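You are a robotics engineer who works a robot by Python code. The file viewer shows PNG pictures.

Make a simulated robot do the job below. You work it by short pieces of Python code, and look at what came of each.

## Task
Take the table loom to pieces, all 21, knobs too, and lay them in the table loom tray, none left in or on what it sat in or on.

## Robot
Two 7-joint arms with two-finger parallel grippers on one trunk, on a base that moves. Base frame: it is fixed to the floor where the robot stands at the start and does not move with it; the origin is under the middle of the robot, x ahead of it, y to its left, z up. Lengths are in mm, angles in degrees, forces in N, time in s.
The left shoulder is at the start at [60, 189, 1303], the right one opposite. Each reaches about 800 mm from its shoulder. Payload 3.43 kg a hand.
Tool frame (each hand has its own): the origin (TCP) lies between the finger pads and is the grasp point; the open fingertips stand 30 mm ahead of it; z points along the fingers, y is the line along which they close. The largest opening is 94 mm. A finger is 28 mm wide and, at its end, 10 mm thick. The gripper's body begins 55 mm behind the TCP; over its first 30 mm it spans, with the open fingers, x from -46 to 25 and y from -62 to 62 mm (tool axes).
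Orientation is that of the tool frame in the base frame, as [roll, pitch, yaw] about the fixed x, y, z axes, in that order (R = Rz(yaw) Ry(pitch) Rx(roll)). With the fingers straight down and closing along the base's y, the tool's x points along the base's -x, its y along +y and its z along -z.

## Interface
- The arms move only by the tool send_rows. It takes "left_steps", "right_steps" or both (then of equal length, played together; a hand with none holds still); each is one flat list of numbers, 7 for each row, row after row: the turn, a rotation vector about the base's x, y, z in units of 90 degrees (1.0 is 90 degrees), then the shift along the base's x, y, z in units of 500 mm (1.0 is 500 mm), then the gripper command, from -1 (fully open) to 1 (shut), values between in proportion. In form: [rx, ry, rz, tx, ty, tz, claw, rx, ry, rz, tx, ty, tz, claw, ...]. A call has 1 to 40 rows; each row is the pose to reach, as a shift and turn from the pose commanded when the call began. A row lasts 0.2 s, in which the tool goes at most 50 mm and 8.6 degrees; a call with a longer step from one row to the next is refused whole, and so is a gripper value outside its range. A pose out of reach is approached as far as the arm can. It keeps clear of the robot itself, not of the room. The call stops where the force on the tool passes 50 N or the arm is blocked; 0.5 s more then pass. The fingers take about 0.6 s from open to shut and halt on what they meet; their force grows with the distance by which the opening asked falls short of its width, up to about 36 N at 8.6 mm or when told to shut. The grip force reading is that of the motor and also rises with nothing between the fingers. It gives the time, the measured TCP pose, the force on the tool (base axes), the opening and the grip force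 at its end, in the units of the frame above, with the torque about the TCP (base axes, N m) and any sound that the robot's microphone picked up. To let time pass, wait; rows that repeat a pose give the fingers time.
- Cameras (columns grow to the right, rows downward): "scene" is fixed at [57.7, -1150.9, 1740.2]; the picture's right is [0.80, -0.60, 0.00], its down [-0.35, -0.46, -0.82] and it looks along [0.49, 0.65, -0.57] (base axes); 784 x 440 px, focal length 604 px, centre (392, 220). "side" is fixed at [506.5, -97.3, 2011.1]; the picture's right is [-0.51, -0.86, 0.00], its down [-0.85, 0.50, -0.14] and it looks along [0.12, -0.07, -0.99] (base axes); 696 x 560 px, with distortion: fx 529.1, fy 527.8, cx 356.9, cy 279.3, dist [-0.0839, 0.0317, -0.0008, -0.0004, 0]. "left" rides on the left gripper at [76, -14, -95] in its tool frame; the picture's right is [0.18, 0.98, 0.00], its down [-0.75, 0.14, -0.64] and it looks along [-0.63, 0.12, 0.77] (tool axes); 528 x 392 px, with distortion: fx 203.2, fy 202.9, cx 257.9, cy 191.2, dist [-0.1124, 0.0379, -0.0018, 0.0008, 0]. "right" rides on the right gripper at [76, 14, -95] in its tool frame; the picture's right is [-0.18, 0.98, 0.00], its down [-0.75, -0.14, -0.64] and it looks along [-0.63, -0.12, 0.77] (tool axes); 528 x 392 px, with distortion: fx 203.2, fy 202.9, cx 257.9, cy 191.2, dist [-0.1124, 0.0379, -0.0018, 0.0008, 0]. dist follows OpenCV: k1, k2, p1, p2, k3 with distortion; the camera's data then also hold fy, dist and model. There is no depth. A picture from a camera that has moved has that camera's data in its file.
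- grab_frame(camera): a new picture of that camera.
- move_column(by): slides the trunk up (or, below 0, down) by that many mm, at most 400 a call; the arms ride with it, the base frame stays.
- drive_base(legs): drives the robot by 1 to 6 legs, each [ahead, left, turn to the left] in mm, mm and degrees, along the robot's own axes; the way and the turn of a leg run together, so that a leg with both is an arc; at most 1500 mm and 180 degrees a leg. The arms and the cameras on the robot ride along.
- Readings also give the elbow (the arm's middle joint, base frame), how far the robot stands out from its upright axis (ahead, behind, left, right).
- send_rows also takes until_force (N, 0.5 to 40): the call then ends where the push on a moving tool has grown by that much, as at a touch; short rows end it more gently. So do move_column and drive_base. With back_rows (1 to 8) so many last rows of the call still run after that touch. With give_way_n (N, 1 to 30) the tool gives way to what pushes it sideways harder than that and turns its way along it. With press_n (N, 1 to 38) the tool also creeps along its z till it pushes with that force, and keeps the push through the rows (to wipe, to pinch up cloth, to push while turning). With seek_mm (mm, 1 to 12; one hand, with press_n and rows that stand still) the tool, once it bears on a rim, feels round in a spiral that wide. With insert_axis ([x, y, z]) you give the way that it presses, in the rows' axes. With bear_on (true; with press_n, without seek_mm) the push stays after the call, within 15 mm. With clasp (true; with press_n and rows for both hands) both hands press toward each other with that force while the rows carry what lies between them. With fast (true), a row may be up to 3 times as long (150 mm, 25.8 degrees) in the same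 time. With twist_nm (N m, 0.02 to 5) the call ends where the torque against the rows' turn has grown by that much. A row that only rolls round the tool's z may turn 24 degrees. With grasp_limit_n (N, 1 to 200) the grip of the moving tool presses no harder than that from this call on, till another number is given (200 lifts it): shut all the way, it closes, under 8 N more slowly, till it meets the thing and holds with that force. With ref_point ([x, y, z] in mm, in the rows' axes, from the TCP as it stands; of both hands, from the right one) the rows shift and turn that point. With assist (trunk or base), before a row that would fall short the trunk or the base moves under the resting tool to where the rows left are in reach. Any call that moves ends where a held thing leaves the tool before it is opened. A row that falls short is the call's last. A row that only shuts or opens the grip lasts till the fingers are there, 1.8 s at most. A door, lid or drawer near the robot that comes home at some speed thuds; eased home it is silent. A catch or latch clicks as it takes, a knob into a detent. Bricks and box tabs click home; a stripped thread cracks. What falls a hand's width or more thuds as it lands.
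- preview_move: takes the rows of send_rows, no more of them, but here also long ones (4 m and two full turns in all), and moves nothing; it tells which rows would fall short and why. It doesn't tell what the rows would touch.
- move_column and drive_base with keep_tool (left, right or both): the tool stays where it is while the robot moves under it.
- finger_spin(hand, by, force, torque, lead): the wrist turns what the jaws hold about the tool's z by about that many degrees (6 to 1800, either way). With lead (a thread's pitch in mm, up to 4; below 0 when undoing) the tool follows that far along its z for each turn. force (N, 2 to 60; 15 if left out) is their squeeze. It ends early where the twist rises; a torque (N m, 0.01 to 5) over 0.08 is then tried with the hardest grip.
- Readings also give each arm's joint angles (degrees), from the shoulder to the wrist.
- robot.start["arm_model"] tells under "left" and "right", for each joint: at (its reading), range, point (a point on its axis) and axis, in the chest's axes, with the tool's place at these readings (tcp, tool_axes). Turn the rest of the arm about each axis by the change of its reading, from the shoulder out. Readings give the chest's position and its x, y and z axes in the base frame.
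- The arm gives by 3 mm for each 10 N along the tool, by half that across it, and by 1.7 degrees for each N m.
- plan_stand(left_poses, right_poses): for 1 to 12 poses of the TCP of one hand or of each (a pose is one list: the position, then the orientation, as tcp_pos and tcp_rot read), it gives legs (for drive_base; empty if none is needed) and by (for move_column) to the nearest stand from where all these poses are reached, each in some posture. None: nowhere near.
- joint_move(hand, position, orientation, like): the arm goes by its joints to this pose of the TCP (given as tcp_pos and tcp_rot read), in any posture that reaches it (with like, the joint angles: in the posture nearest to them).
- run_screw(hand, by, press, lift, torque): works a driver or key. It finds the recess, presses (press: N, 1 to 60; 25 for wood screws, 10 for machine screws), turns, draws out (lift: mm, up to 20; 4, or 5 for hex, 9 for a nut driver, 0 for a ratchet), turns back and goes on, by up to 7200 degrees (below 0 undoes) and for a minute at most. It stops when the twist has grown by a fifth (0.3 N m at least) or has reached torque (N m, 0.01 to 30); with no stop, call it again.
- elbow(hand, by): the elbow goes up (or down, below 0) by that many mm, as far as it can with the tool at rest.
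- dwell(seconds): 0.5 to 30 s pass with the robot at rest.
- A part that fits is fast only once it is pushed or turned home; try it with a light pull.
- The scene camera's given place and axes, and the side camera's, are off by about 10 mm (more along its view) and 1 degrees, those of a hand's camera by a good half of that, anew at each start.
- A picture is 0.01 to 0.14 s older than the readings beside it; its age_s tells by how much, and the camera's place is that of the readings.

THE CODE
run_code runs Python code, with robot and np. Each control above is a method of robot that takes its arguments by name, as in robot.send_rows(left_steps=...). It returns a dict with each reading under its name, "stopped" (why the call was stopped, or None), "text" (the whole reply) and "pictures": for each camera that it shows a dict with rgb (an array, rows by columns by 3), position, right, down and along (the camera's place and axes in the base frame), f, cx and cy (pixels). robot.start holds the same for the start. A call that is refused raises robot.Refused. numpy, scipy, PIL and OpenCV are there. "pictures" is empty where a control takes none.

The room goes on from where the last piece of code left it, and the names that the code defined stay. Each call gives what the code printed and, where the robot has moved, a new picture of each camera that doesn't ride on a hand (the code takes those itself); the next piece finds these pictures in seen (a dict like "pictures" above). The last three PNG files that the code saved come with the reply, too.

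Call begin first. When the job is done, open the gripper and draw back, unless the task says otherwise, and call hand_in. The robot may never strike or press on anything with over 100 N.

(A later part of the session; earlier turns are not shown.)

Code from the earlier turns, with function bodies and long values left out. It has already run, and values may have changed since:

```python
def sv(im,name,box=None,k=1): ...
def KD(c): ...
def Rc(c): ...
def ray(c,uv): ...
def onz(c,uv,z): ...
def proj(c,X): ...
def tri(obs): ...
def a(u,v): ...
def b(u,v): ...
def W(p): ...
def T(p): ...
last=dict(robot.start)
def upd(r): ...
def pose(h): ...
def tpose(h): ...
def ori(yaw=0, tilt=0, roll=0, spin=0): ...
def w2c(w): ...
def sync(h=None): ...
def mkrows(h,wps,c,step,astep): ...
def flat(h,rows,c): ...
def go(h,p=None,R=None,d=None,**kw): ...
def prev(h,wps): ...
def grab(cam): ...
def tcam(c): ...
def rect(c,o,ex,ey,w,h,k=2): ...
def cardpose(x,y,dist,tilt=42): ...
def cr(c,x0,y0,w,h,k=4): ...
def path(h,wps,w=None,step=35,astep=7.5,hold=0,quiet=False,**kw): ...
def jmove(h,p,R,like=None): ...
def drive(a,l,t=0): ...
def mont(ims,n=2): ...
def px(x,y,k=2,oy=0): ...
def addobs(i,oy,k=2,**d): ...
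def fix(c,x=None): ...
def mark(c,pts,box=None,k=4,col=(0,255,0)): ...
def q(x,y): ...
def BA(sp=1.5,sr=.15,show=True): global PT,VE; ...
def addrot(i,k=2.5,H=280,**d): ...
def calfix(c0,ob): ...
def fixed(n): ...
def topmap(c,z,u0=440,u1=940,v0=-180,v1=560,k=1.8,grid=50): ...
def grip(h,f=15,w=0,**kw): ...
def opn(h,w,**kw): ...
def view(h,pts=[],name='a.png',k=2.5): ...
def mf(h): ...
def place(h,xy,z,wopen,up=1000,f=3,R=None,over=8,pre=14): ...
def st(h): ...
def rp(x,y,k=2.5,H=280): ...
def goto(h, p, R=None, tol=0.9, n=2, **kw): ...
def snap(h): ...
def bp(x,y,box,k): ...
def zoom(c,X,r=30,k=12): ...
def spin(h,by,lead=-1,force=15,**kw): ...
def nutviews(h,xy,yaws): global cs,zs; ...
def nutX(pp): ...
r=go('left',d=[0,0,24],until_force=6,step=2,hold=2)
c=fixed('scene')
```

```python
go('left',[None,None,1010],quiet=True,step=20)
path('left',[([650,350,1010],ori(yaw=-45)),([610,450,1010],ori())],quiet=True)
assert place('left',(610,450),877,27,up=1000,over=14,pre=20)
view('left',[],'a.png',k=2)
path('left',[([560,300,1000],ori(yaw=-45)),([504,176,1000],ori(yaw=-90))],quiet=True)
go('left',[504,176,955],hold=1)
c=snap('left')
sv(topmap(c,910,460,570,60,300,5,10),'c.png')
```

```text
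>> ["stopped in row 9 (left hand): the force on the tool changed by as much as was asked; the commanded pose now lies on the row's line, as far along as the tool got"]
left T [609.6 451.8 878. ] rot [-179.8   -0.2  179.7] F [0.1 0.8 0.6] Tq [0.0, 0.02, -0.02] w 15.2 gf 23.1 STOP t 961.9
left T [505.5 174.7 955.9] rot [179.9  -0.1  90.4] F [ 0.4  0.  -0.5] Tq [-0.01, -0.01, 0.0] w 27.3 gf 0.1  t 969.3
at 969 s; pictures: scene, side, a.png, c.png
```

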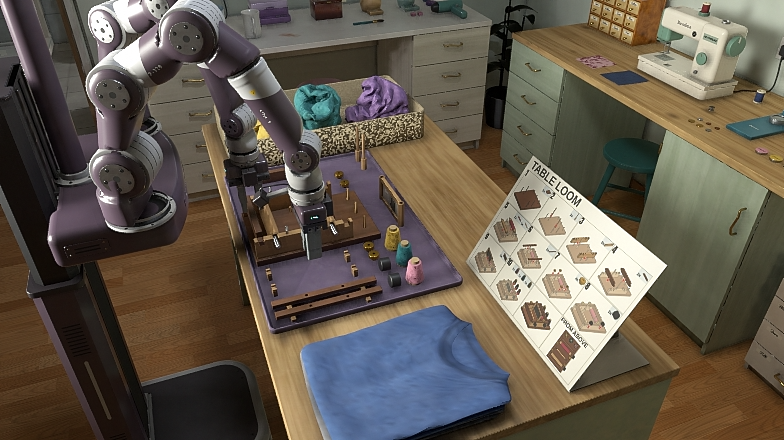

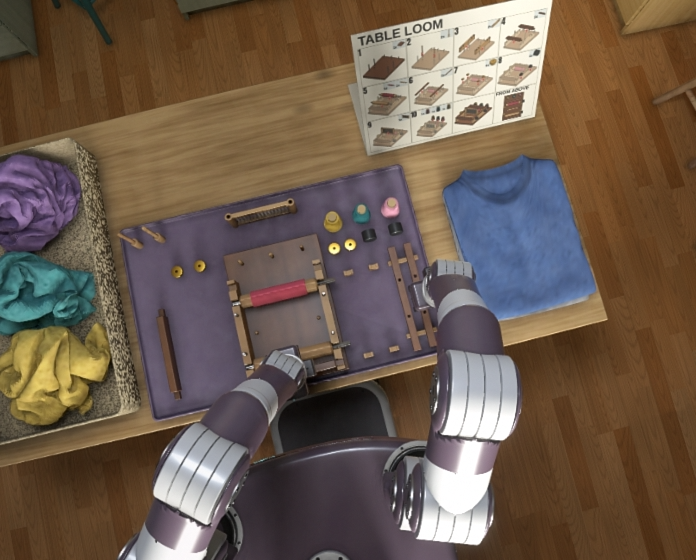

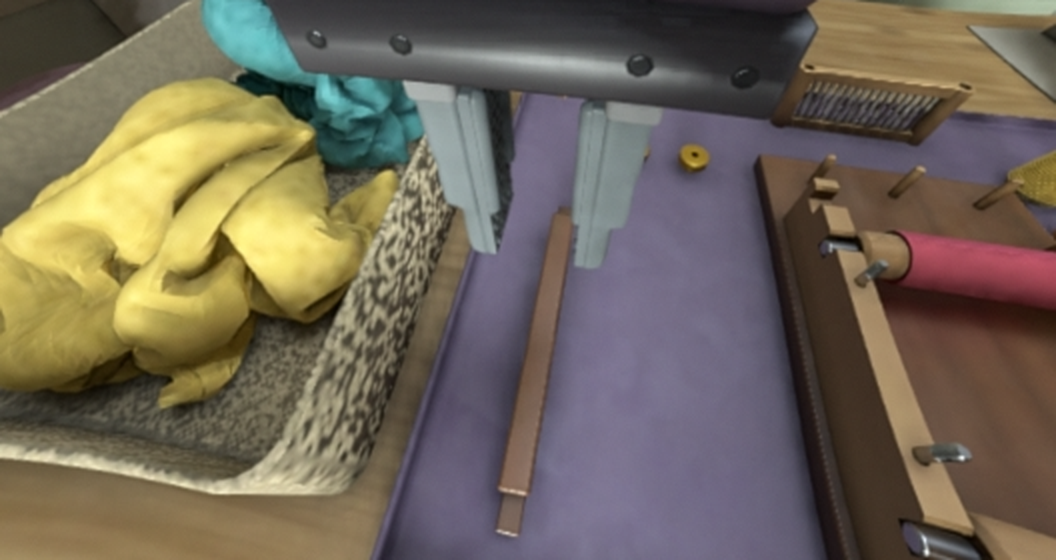

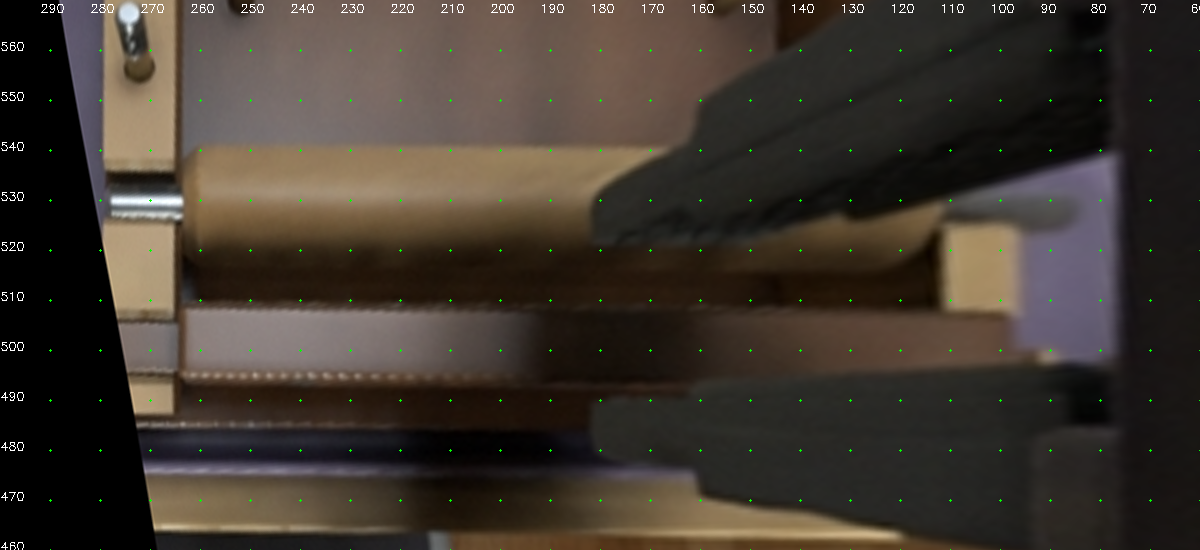

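```python
go('left',[501.4,180,950],w=24,hold=1,quiet=True)
r=go('left',[None,None,927],until_force=5,step=5); assert not r['stopped']
grip('left',25); assert 13<last['left_gripper_width']<17
r=go('left',d=[0,0,24],until_force=6,step=2,hold=2);print(mf('left')); assert not r['stopped']
go('left',[None,None,1010],quiet=True,step=20)
path('left',[([570,330,1010],ori(yaw=-45)),([610,410,1010],ori())],quiet=True)
assert place('left',(610,410),877,25,up=1000,over=10,pre=16)
view('left',[],'a.png',k=2)
go('left',[580,400,1020],quiet=True)
go('right',[600,21,1000],ori(),w=50,quiet=True)
go('right',[600,-8,930],hold=1)
cA=snap('right')
go('right',[740,-8,960],hold=1,quiet=True)
cB=snap('right')
sv(np.vstack([topmap(cB,845,670,720,-70,50,8,10),topmap(cA,845,480,530,-70,50,8,10)]),'b.png')
go('right',[677,177,1000],ori(yaw=90),quiet=True)
go('right',[677,177,950],hold=1)
c=snap('right')
sv(topmap(c,884,620,740,30,310,4.5,10),'c.png')
```

```text
left T [502.4 178.4 927.5] rot [180.   -0.2  90.4] F [ 0.5 -0.3  0.1] Tq [-0.01, -0.02, 0.02] w 24.1 gf 0.0  t 971.2
left T [502.8 178.4 928. ] rot [180.    0.4  90.2] F [ 2.  -1.1  2.7] Tq [-0.06, -0.05, -0.06] w 15.4 gf 23.5  t 972.4
left T [501.6 180.3 951.3] rot [180.    0.3  90.3] F [0.  0.2 0.1] Tq [0.01, 0.0, 0.03] w 15.4 gf 23.6  t 975.4
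[-0.   0.1 -0.5]
  >> ["stopped in row 8 (left hand): the force on the tool changed by as much as was asked; the commanded pose now lies on the row's line, as far along as the tool got"]
left T [611.1 410.6 876.9] rot [ 179.9    0.2 -179.9] F [-0.2 -0.2 -1. ] Tq [0.02, 0.01, 0.04] w 15.3 gf 23.6 STOP t 983.1
right T [601.2  -5.8 931.3] rot [179.9  -0.1 179.8] F [-0.4  0.4 -0.1] Tq [0.01, 0.03, 0.01] w 50.0 gf 0.0  t 989.7
right T [679.1 178.4 950.7] rot [180.    0.2 -89.7] F [-0.1 -0.9 -0.4] Tq [-0.01, -0.03, 0.04] w 50.0 gf 0.1  t 995.4
at 995 s; pictures: scene, side, a.png, b.png, c.png
```

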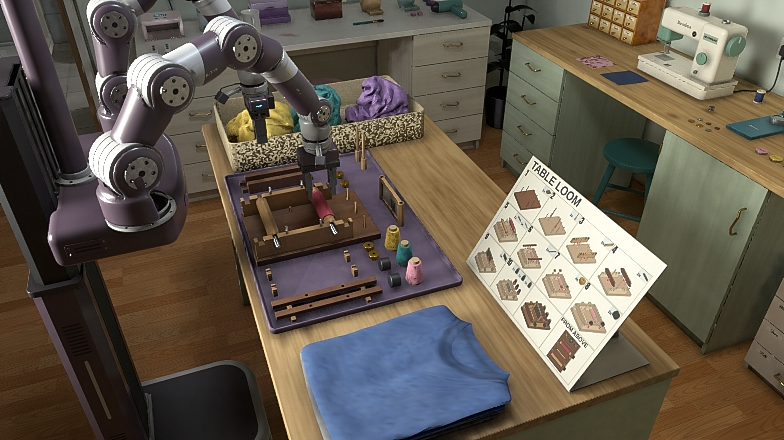

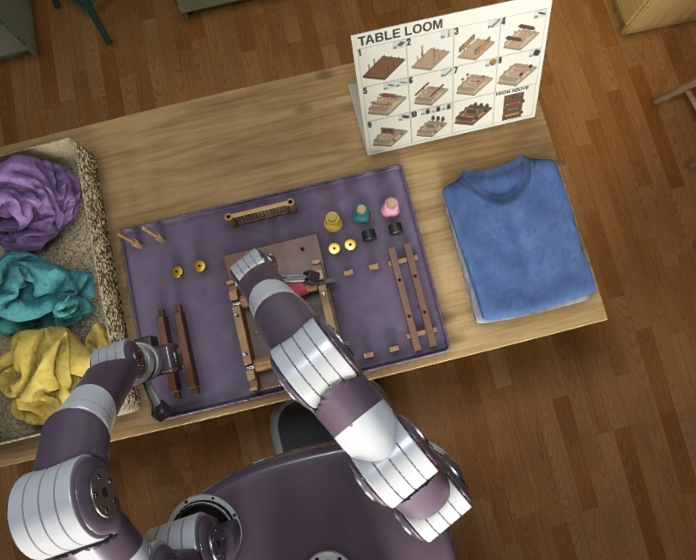

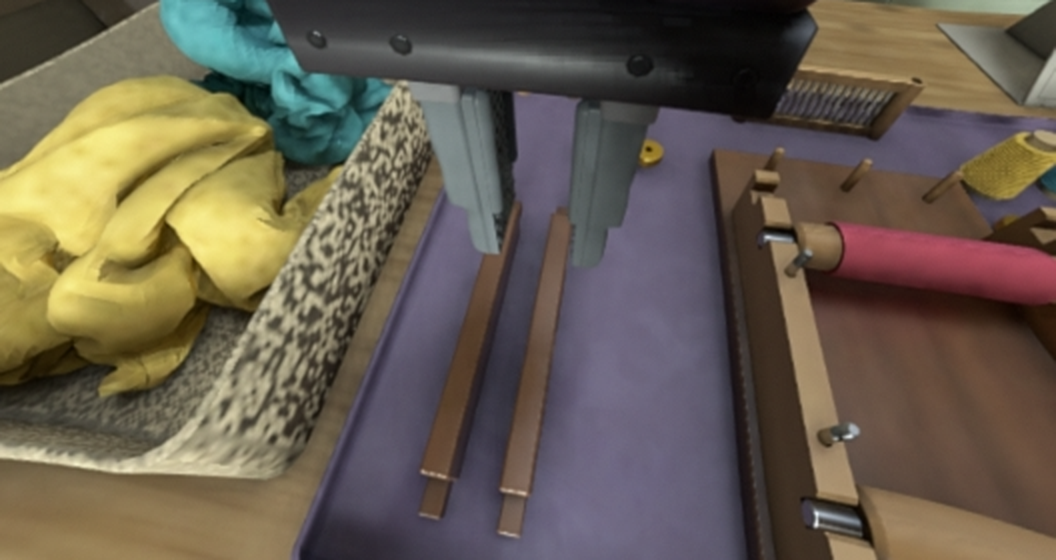

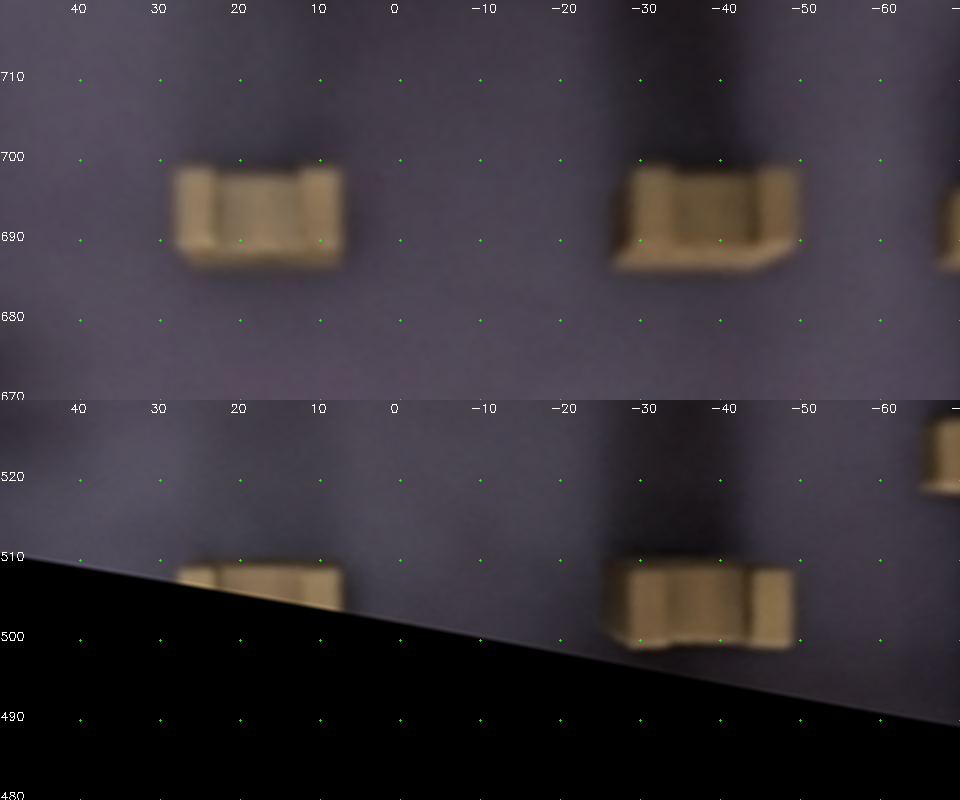

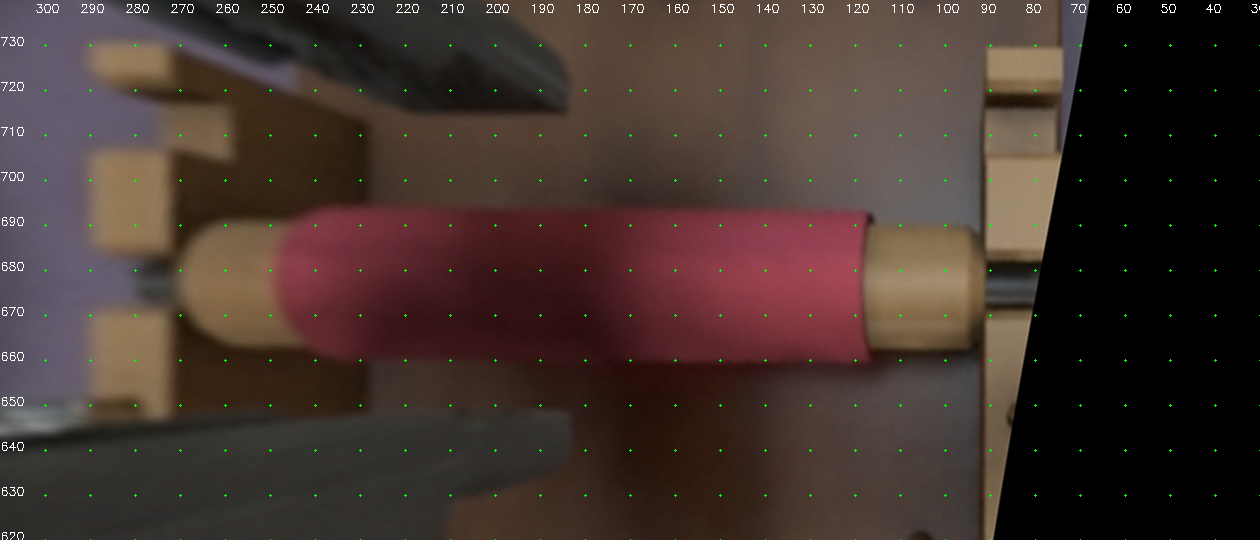

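```python
path('right',[([676.8,177,965],ori(yaw=45)),([676.8,177,965],ori(yaw=-45)),([676.8,177,950],ori(yaw=-90))],w=48,hold=1)
c=snap('right')
sv(topmap(c,884,620,740,30,310,4.5,10),'c.png')
r=go('right',[None,None,902],until_force=5,step=6); assert not r['stopped']
grip('right',25); assert 28<last['right_gripper_width']<38
r=go('right',d=[0,0,24],until_force=6,step=2,hold=2);print(mf('right')); assert not r['stopped']
go('right',[None,None,985],quiet=True,step=20)
path('right',[([640,80,985],ori(yaw=-45)),([599.2,-39,960],ori())],quiet=True)
go('right',[599.2,-39,885],hold=2,step=15)
view('right',[],'a.png')
c=fixed('scene');sv(c['rgb'],'b.png',(250,220,410,330),6)
```

```text
right T [677.6 178.2 949.7] rot [-179.8    0.    89.8] F [ 0.3 -0.  -0.8] Tq [-0.02, 0.02, 0.0] w 48.1 gf 0.1  t 1000.6
right T [678.8 178.1 902.7] rot [-179.8    0.2   90. ] F [ 0.2  0.3 -0.5] Tq [-0.03, -0.02, 0.01] w 48.1 gf 0.1  t 1002.9
right T [679.1 178.  902. ] rot [-179.9    0.2   90. ] F [-0.5 -0.   0.2] Tq [0.02, -0.05, 0.0] w 33.3 gf 22.6  t 1004.9
right T [679.4 178.4 928.2] rot [179.9   0.3  90. ] F [ 1.  -0.  -1.5] Tq [0.0, -0.01, -0.01] w 33.3 gf 22.5  t 1007.8
[-0.4 -0.  -1.4]
right T [600.2 -40.2 887.3] rot [ 179.8   -0.1 -179.8] F [ 0.3  0.5 -0.8] Tq [-0.01, -0.03, 0.0] w 33.3 gf 22.1  t 1013.4
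at 1013 s; pictures: scene, side, c.png, a.png, b.png
```

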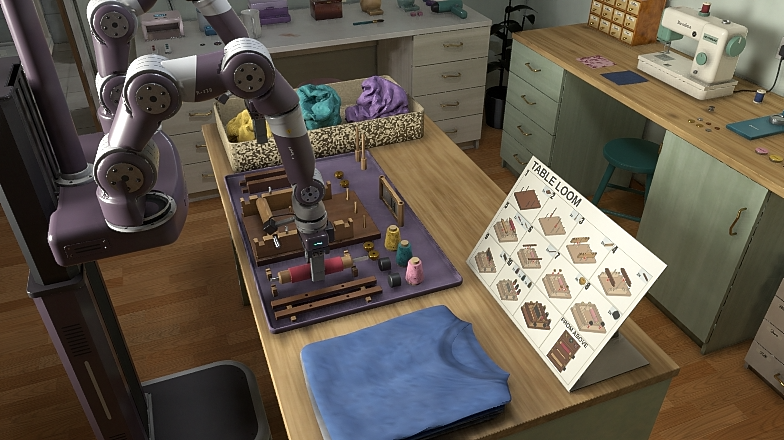

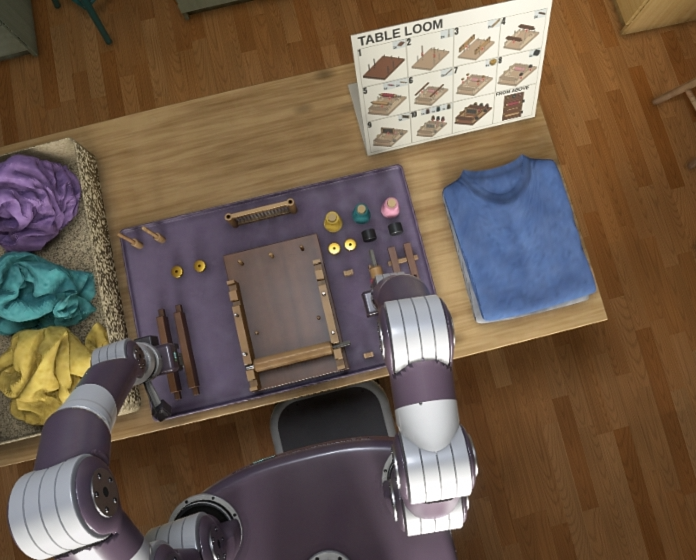

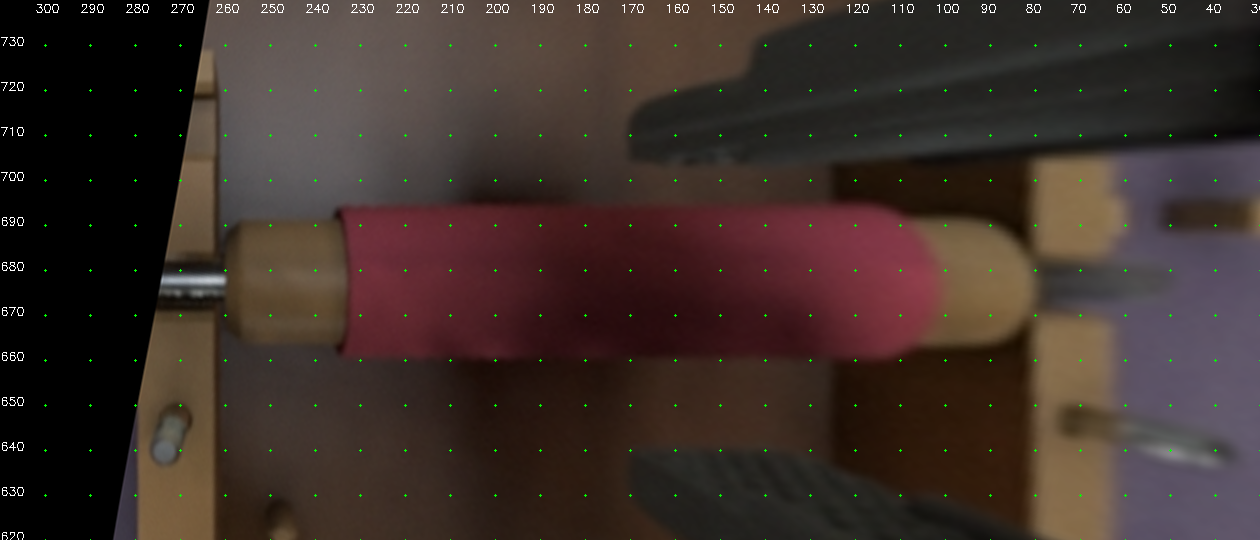

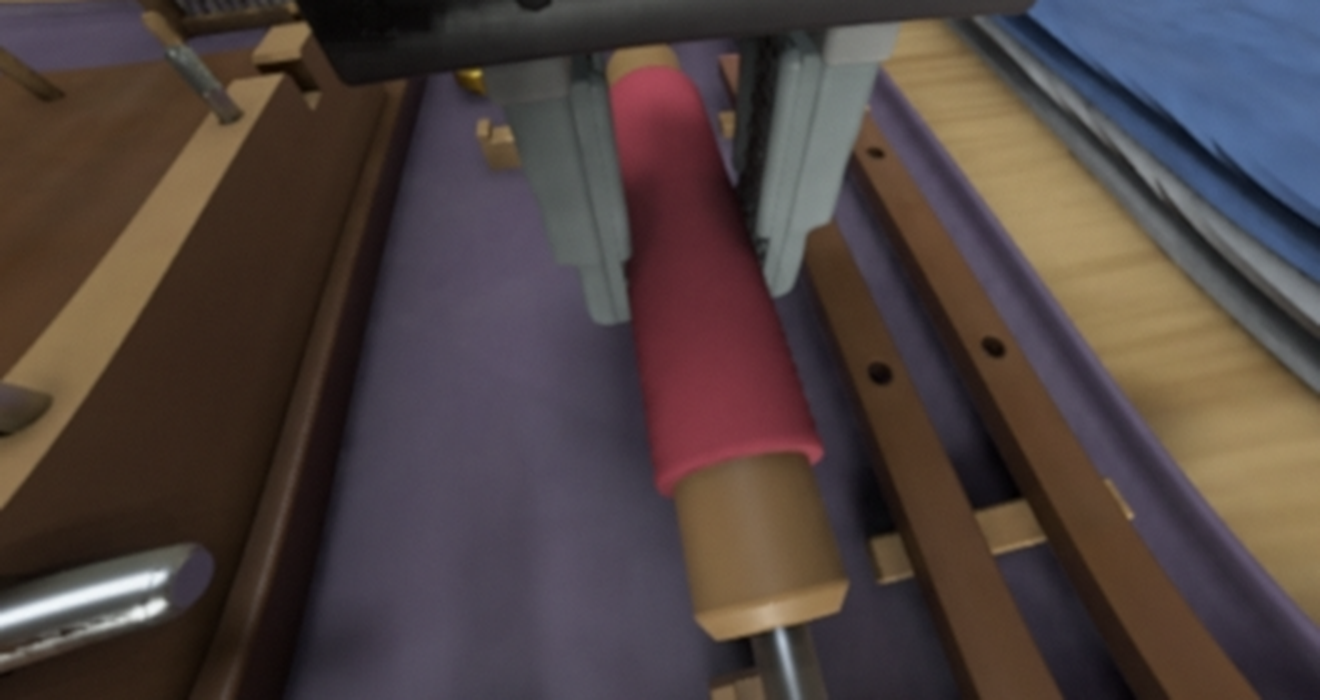

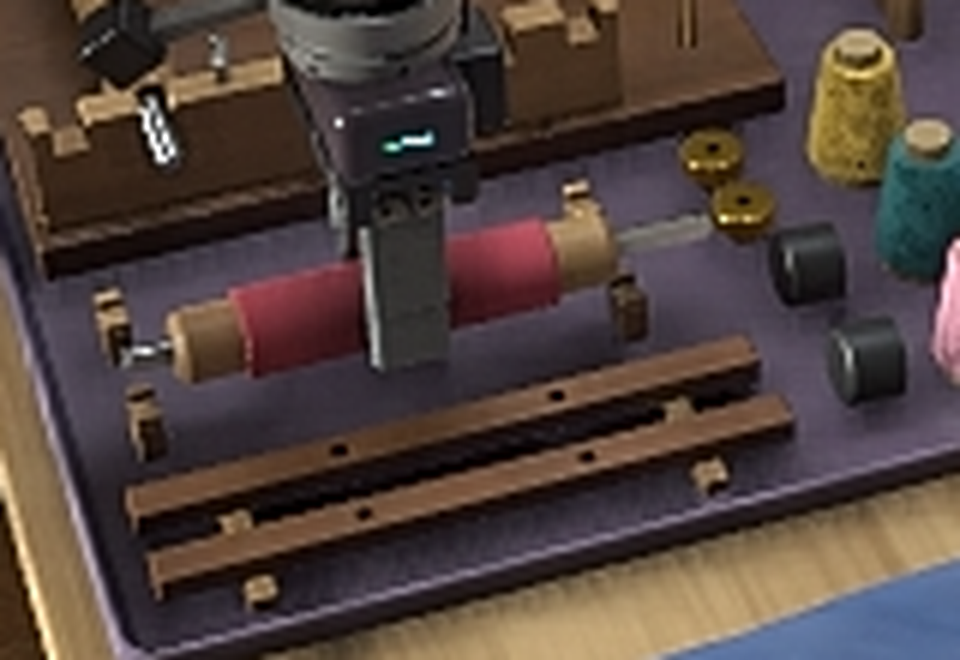

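```python
go('right',[597.7,-39,872],hold=2,step=6)
c=snap('right')
sv(topmap(c,846,490,540,-70,-10,14,10),'c.png')
c=fixed('scene');sv(c['rgb'],'b.png',(260,230,380,310),9)
```

```text
right T [598.5 -39.6 872.5] rot [ 179.8   -0.1 -179.8] F [ 0.4 -0.3 -0.5] Tq [-0.03, 0.0, 0.01] w 33.3 gf 22.3  t 1015.1
at 1015 s; pictures: scene, side, c.png, b.png
```

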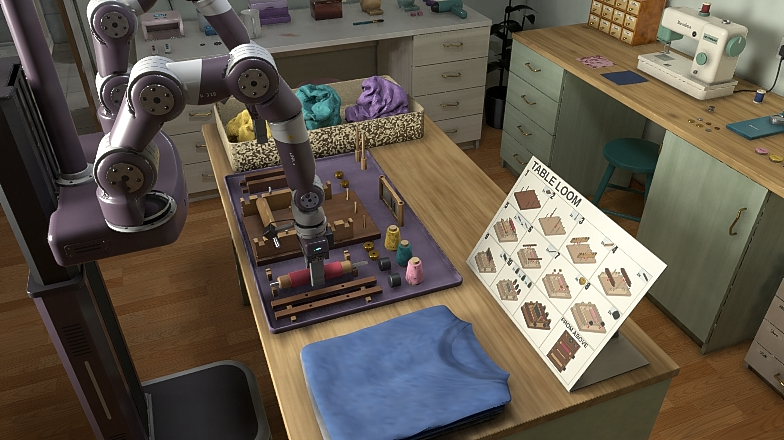

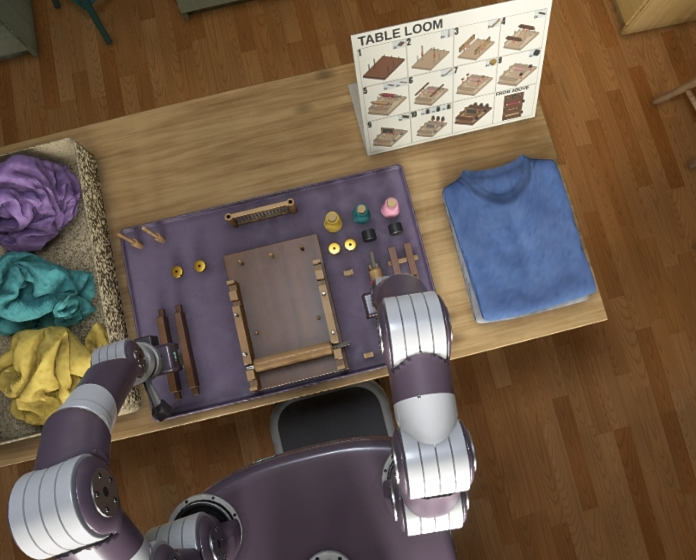

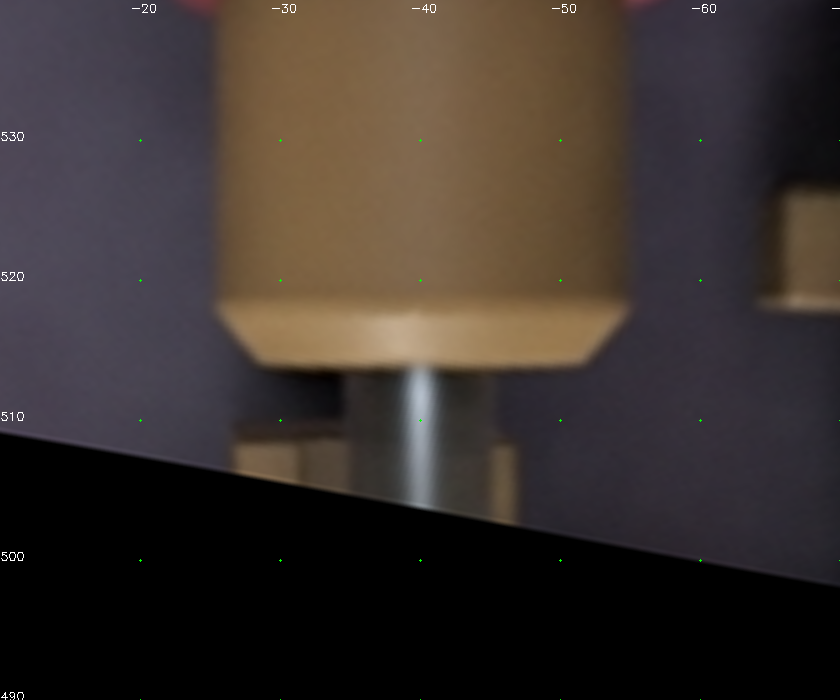

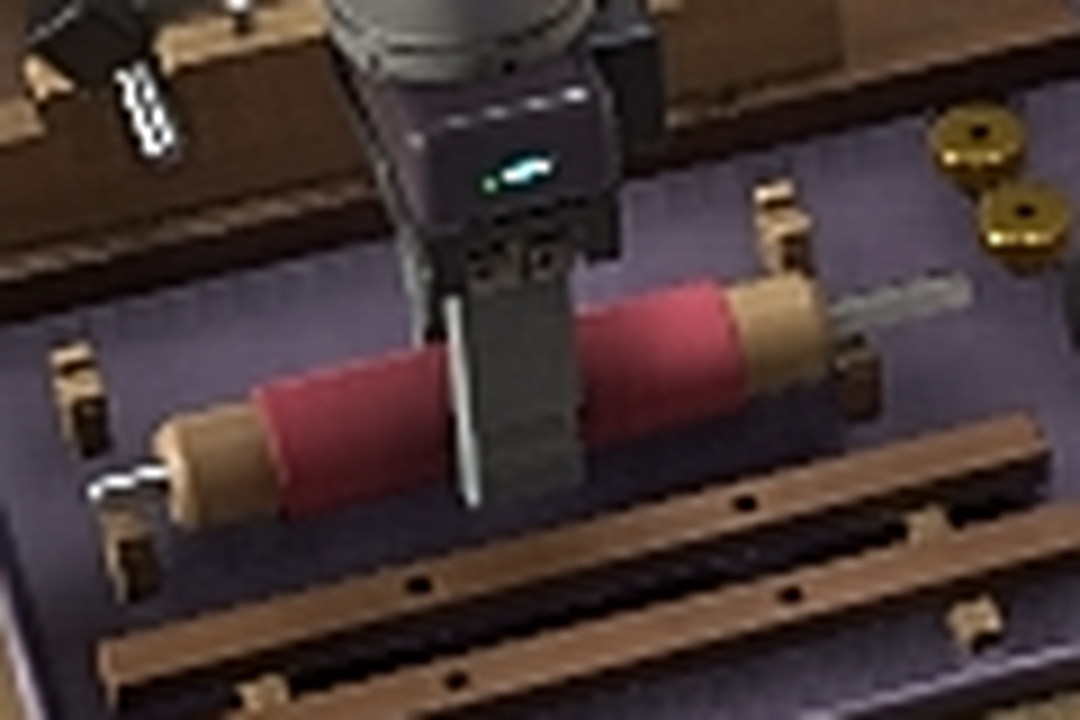

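```python
go('right',d=[0,2.1,0],hold=1,quiet=True)
r=go('right',[None,None,856],until_force=3.5,step=1.5)
c=snap('right')
sv(topmap(c,845,490,540,-70,-10,14,10),'c.png')
c=fixed('scene');sv(c['rgb'],'b.png',(260,230,380,310),9)
```

```text
>> ["stopped in row 8 (right hand): the force on the tool changed by as much as was asked; the commanded pose now lies on the row's line, as far along as the tool got"]
right T [600.  -36.7 863.4] rot [179.9   0.1 179.8] F [ 0.4 -2.1  0.3] Tq [0.02, -0.01, -0.07] w 33.3 gf 22.3 STOP t 1017.8
at 1018 s; pictures: scene, side, c.png, b.png
```

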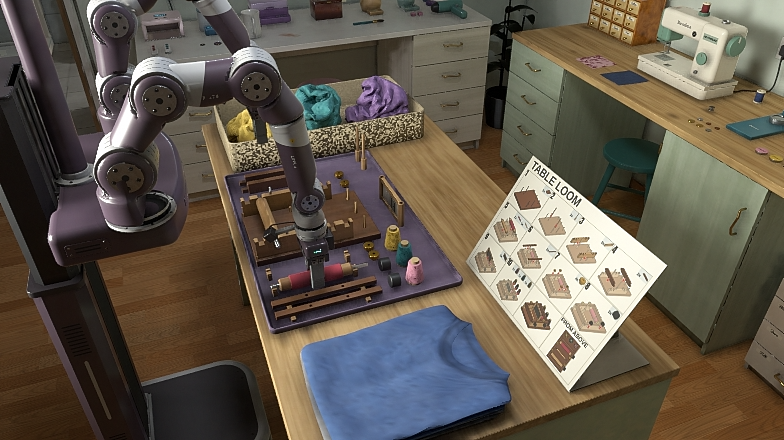

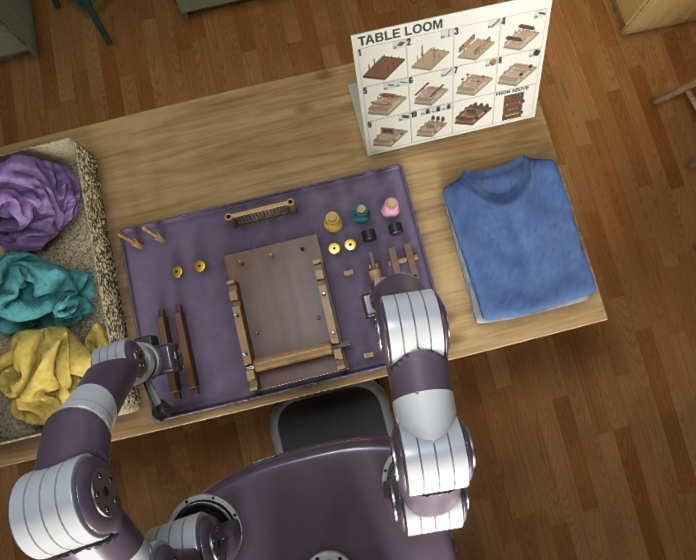

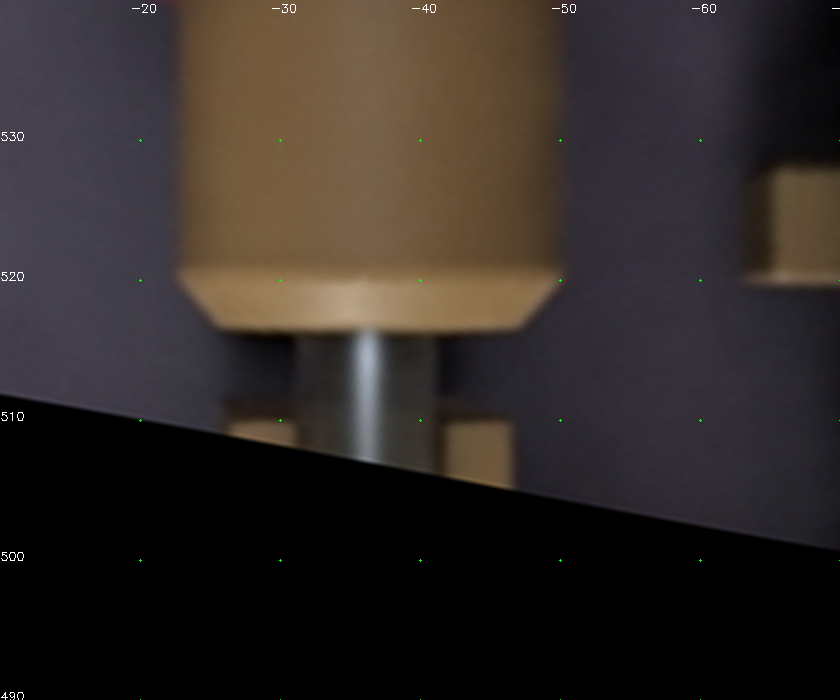

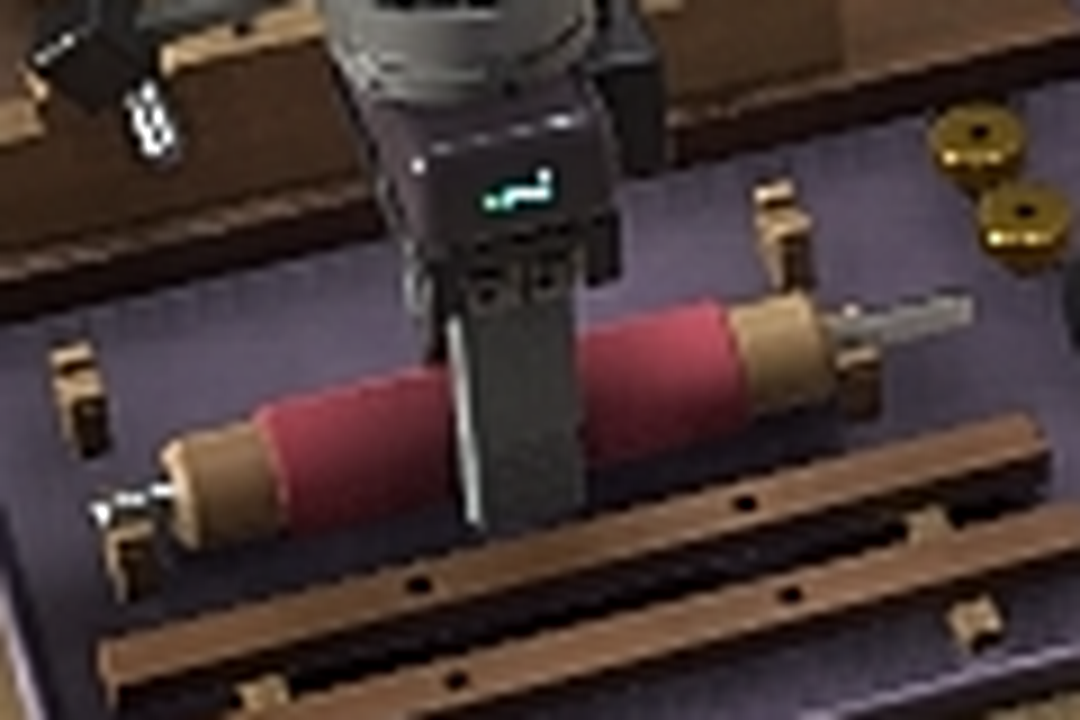

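```python
opn('right',42,quiet=True)
go('right',d=[0,0,35],step=10,quiet=True)
go('right',[None,None,975],quiet=True)
view('right',[],'a.png',k=2)
path('right',[([570,80,975],ori(yaw=-45)),([538.5,177,975],ori(yaw=-90))],quiet=True)
go('right',[538.5,177,950],hold=1)
c=snap('right')
sv(topmap(c,884,480,600,30,310,4.5,10),'c.png')
```

```text
right T [536.8 177.1 952.7] rot [-179.8    0.1   90.2] F [-0.3 -0.5 -0.7] Tq [-0.0, 0.01, -0.03] w 42.0 gf 0.1  t 1024.7
at 1025 s; pictures: scene, side, a.png, c.png
```

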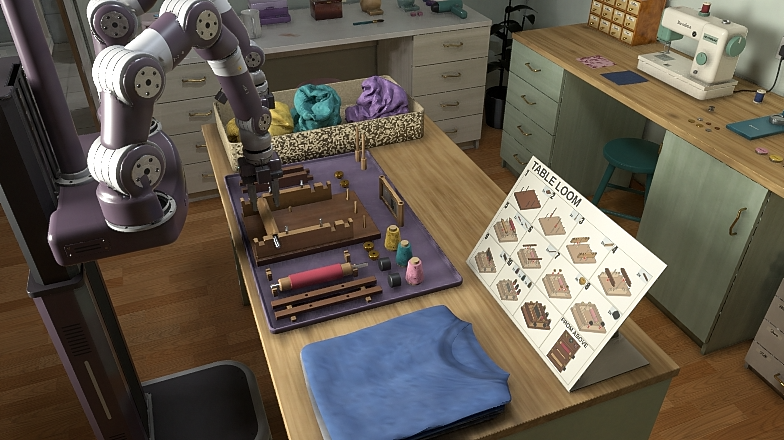

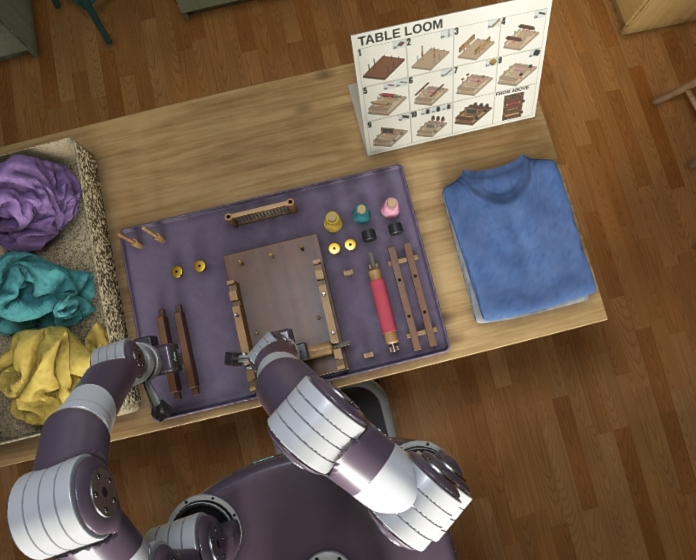

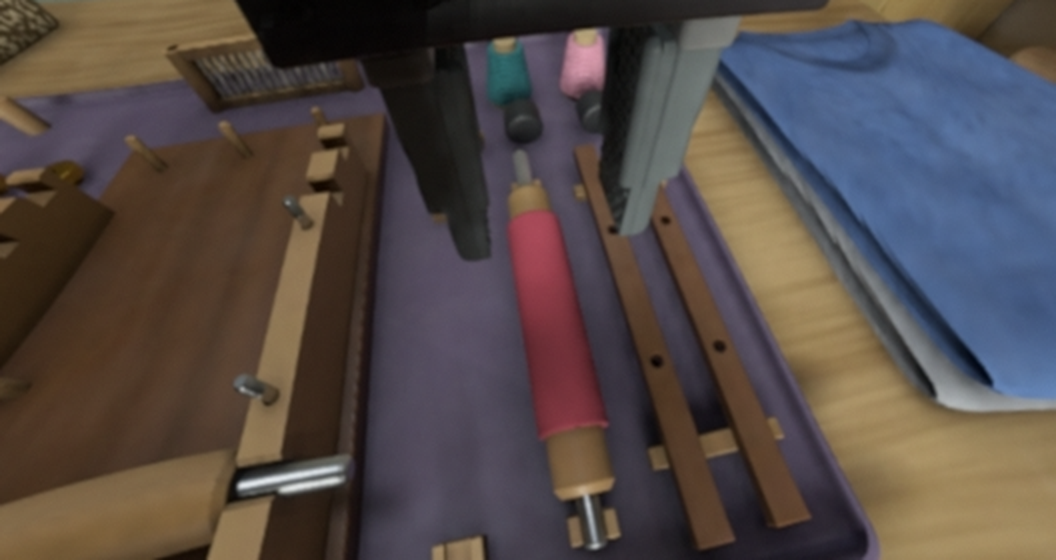

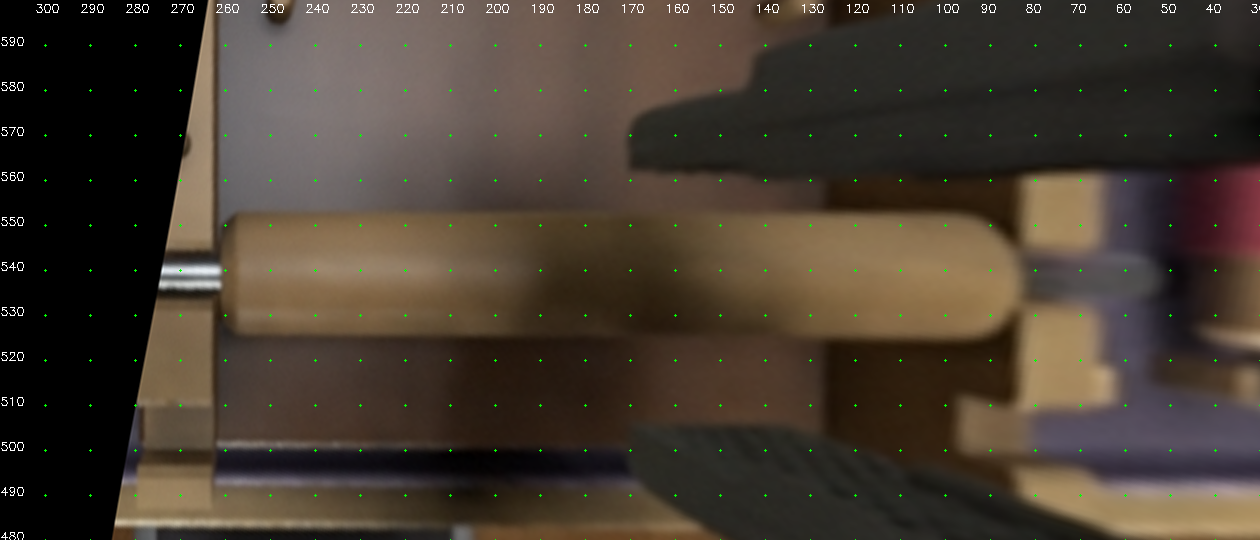

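```python
r=go('right',[538.8,176,900],until_force=5,step=6); assert not r['stopped']
grip('right',25); assert 22<last['right_gripper_width']<32
r=go('right',d=[0,0,24],until_force=6,step=2,hold=2);print(mf('right')); assert not r['stopped']
go('right',[None,None,985],quiet=True,step=20)
path('right',[([580,90,985],ori(yaw=-45)),([599,20,975],ori())],quiet=True)
go('right',[599,20,895],step=15,quiet=True)
r=go('right',[599,20,872],hold=2,step=5,until_force=4)
c=snap('right')
sv(topmap(c,846,490,540,-10,50,14,10),'c.png')
c=fixed('scene');sv(c['rgb'],'b.png',(255,220,375,300),9)
```

```text
right T [538.7 176.1 900.4] rot [-179.8    0.1   90.2] F [-0.4  0.8 -0.7] Tq [-0.02, -0.03, 0.01] w 42.0 gf 0.1  t 1027.6
right T [538.9 176.4 899.4] rot [-179.7    0.1   90.2] F [0.7 0.6 0.2] Tq [-0.11, -0.05, 0.05] w 27.2 gf 21.0  t 1029.1
right T [537.7 176.7 926. ] rot [-179.7    0.1   90.2] F [-0.3 -0.7 -0.6] Tq [-0.01, -0.0, 0.01] w 27.2 gf 21.7  t 1032.1
[-0.1 -0.1 -0.7]
right T [596.9  19.7 873. ] rot [-179.9   -0.1 -180. ] F [ 0.2 -0.9 -0.8] Tq [0.0, 0.02, -0.02] w 27.2 gf 20.9  t 1039.5
at 1040 s; pictures: scene, side, c.png, b.png
```

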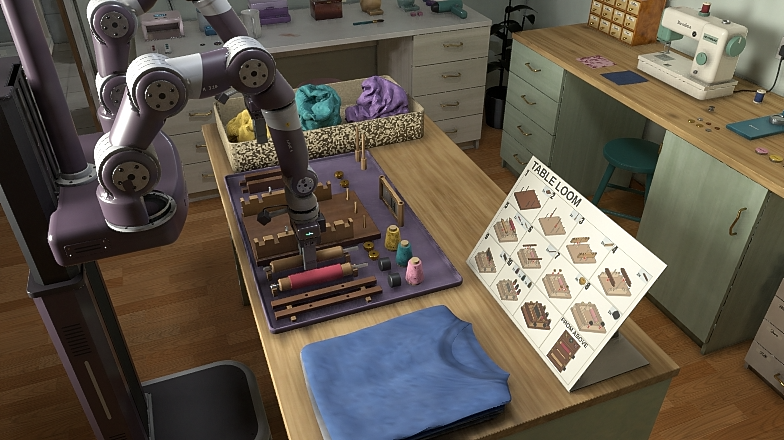

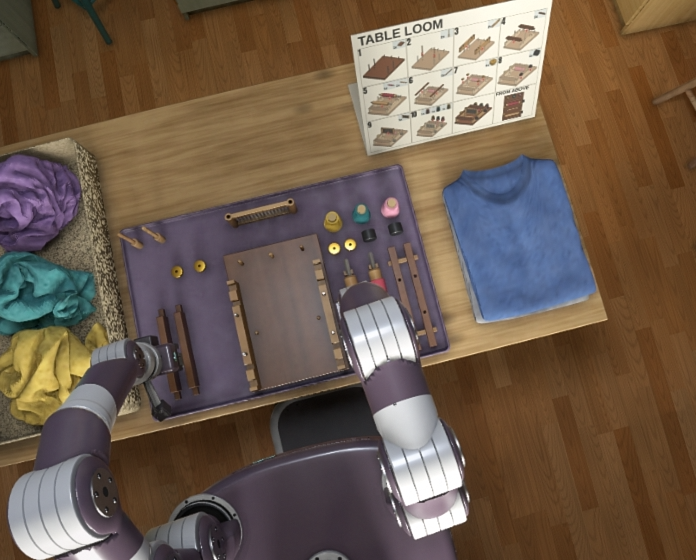

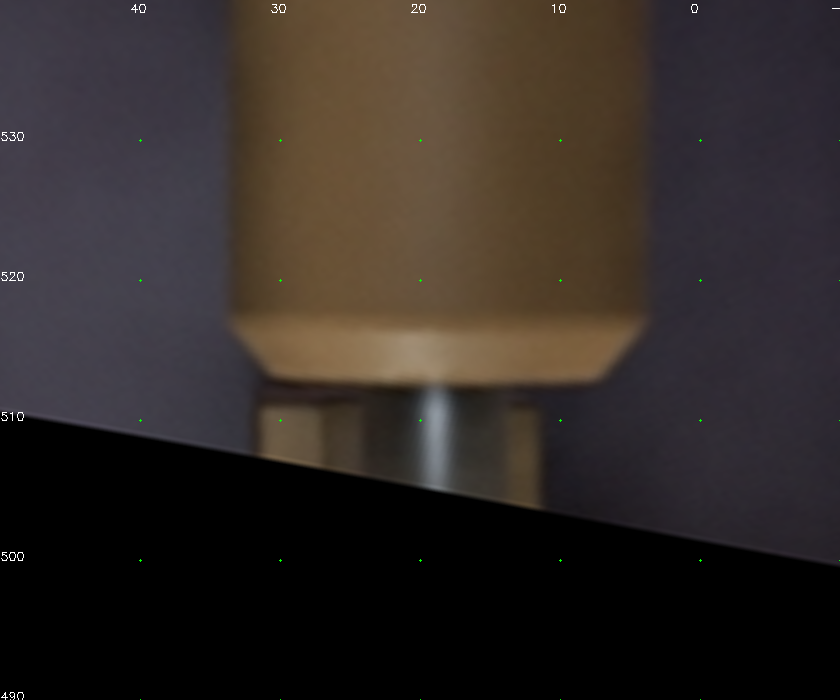

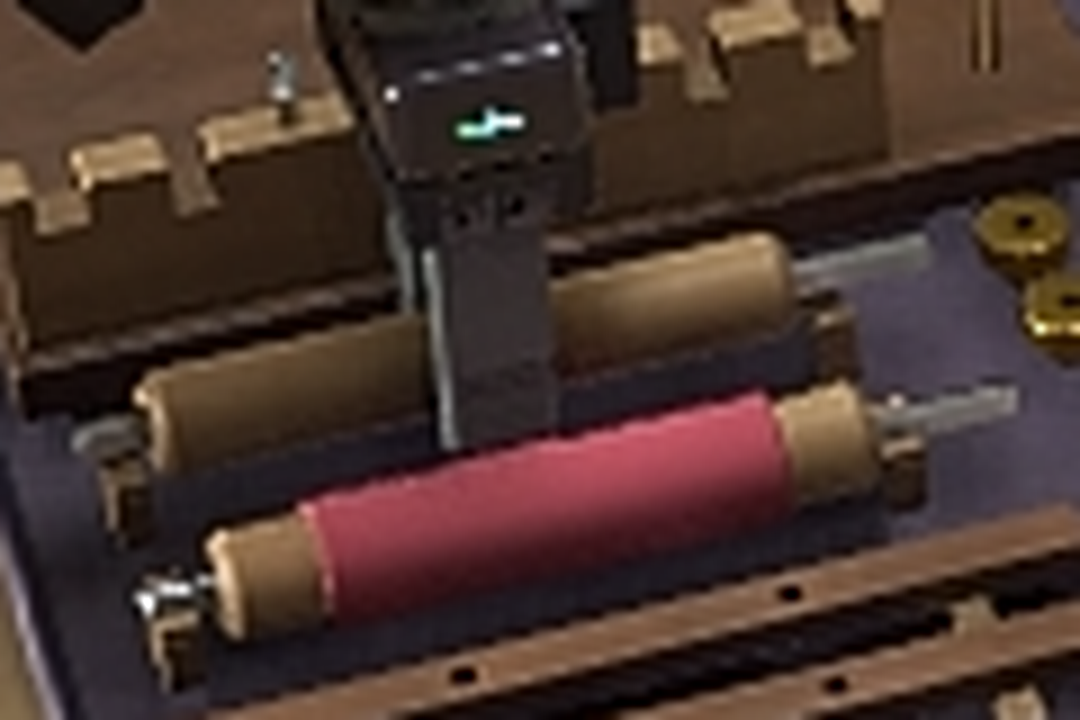

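```python
go('right',d=[3,1.1,0],hold=1,quiet=True)
r=go('right',[None,None,854],until_force=3.5,step=1.5); assert r['stopped'] and tpose('right')[0][2]<864.5
opn('right',36,quiet=True)
go('right',d=[0,0,35],step=10,quiet=True)
go('right',[None,None,985],quiet=True)
view('right',[],'a.png',k=2)
go('right',[560,-180,1030],quiet=True)
go('left',[609,272,990],ori(),w=30,quiet=True)
go('left',[609,272,950],hold=1)
c=snap('left')
sv(topmap(c,894,480,740,220,320,4,10),'c.png')
```

```text
>> ["stopped in row 7 (right hand): the force on the tool changed by as much as was asked; the commanded pose now lies on the row's line, as far along as the tool got"]
right T [600.8  21.1 863.5] rot [-179.8    0.   179.8] F [ 0.9 -1.2 -0.9] Tq [-0.01, -0.02, -0.02] w 27.2 gf 21.4 STOP t 1042.0
left T [608.2 271.  948.3] rot [179.8   0.  180. ] F [ 0.4 -0.6 -0.5] Tq [-0.05, 0.05, 0.0] w 30.2 gf 0.1  t 1049.8
at 1050 s; pictures: scene, side, a.png, c.png
```

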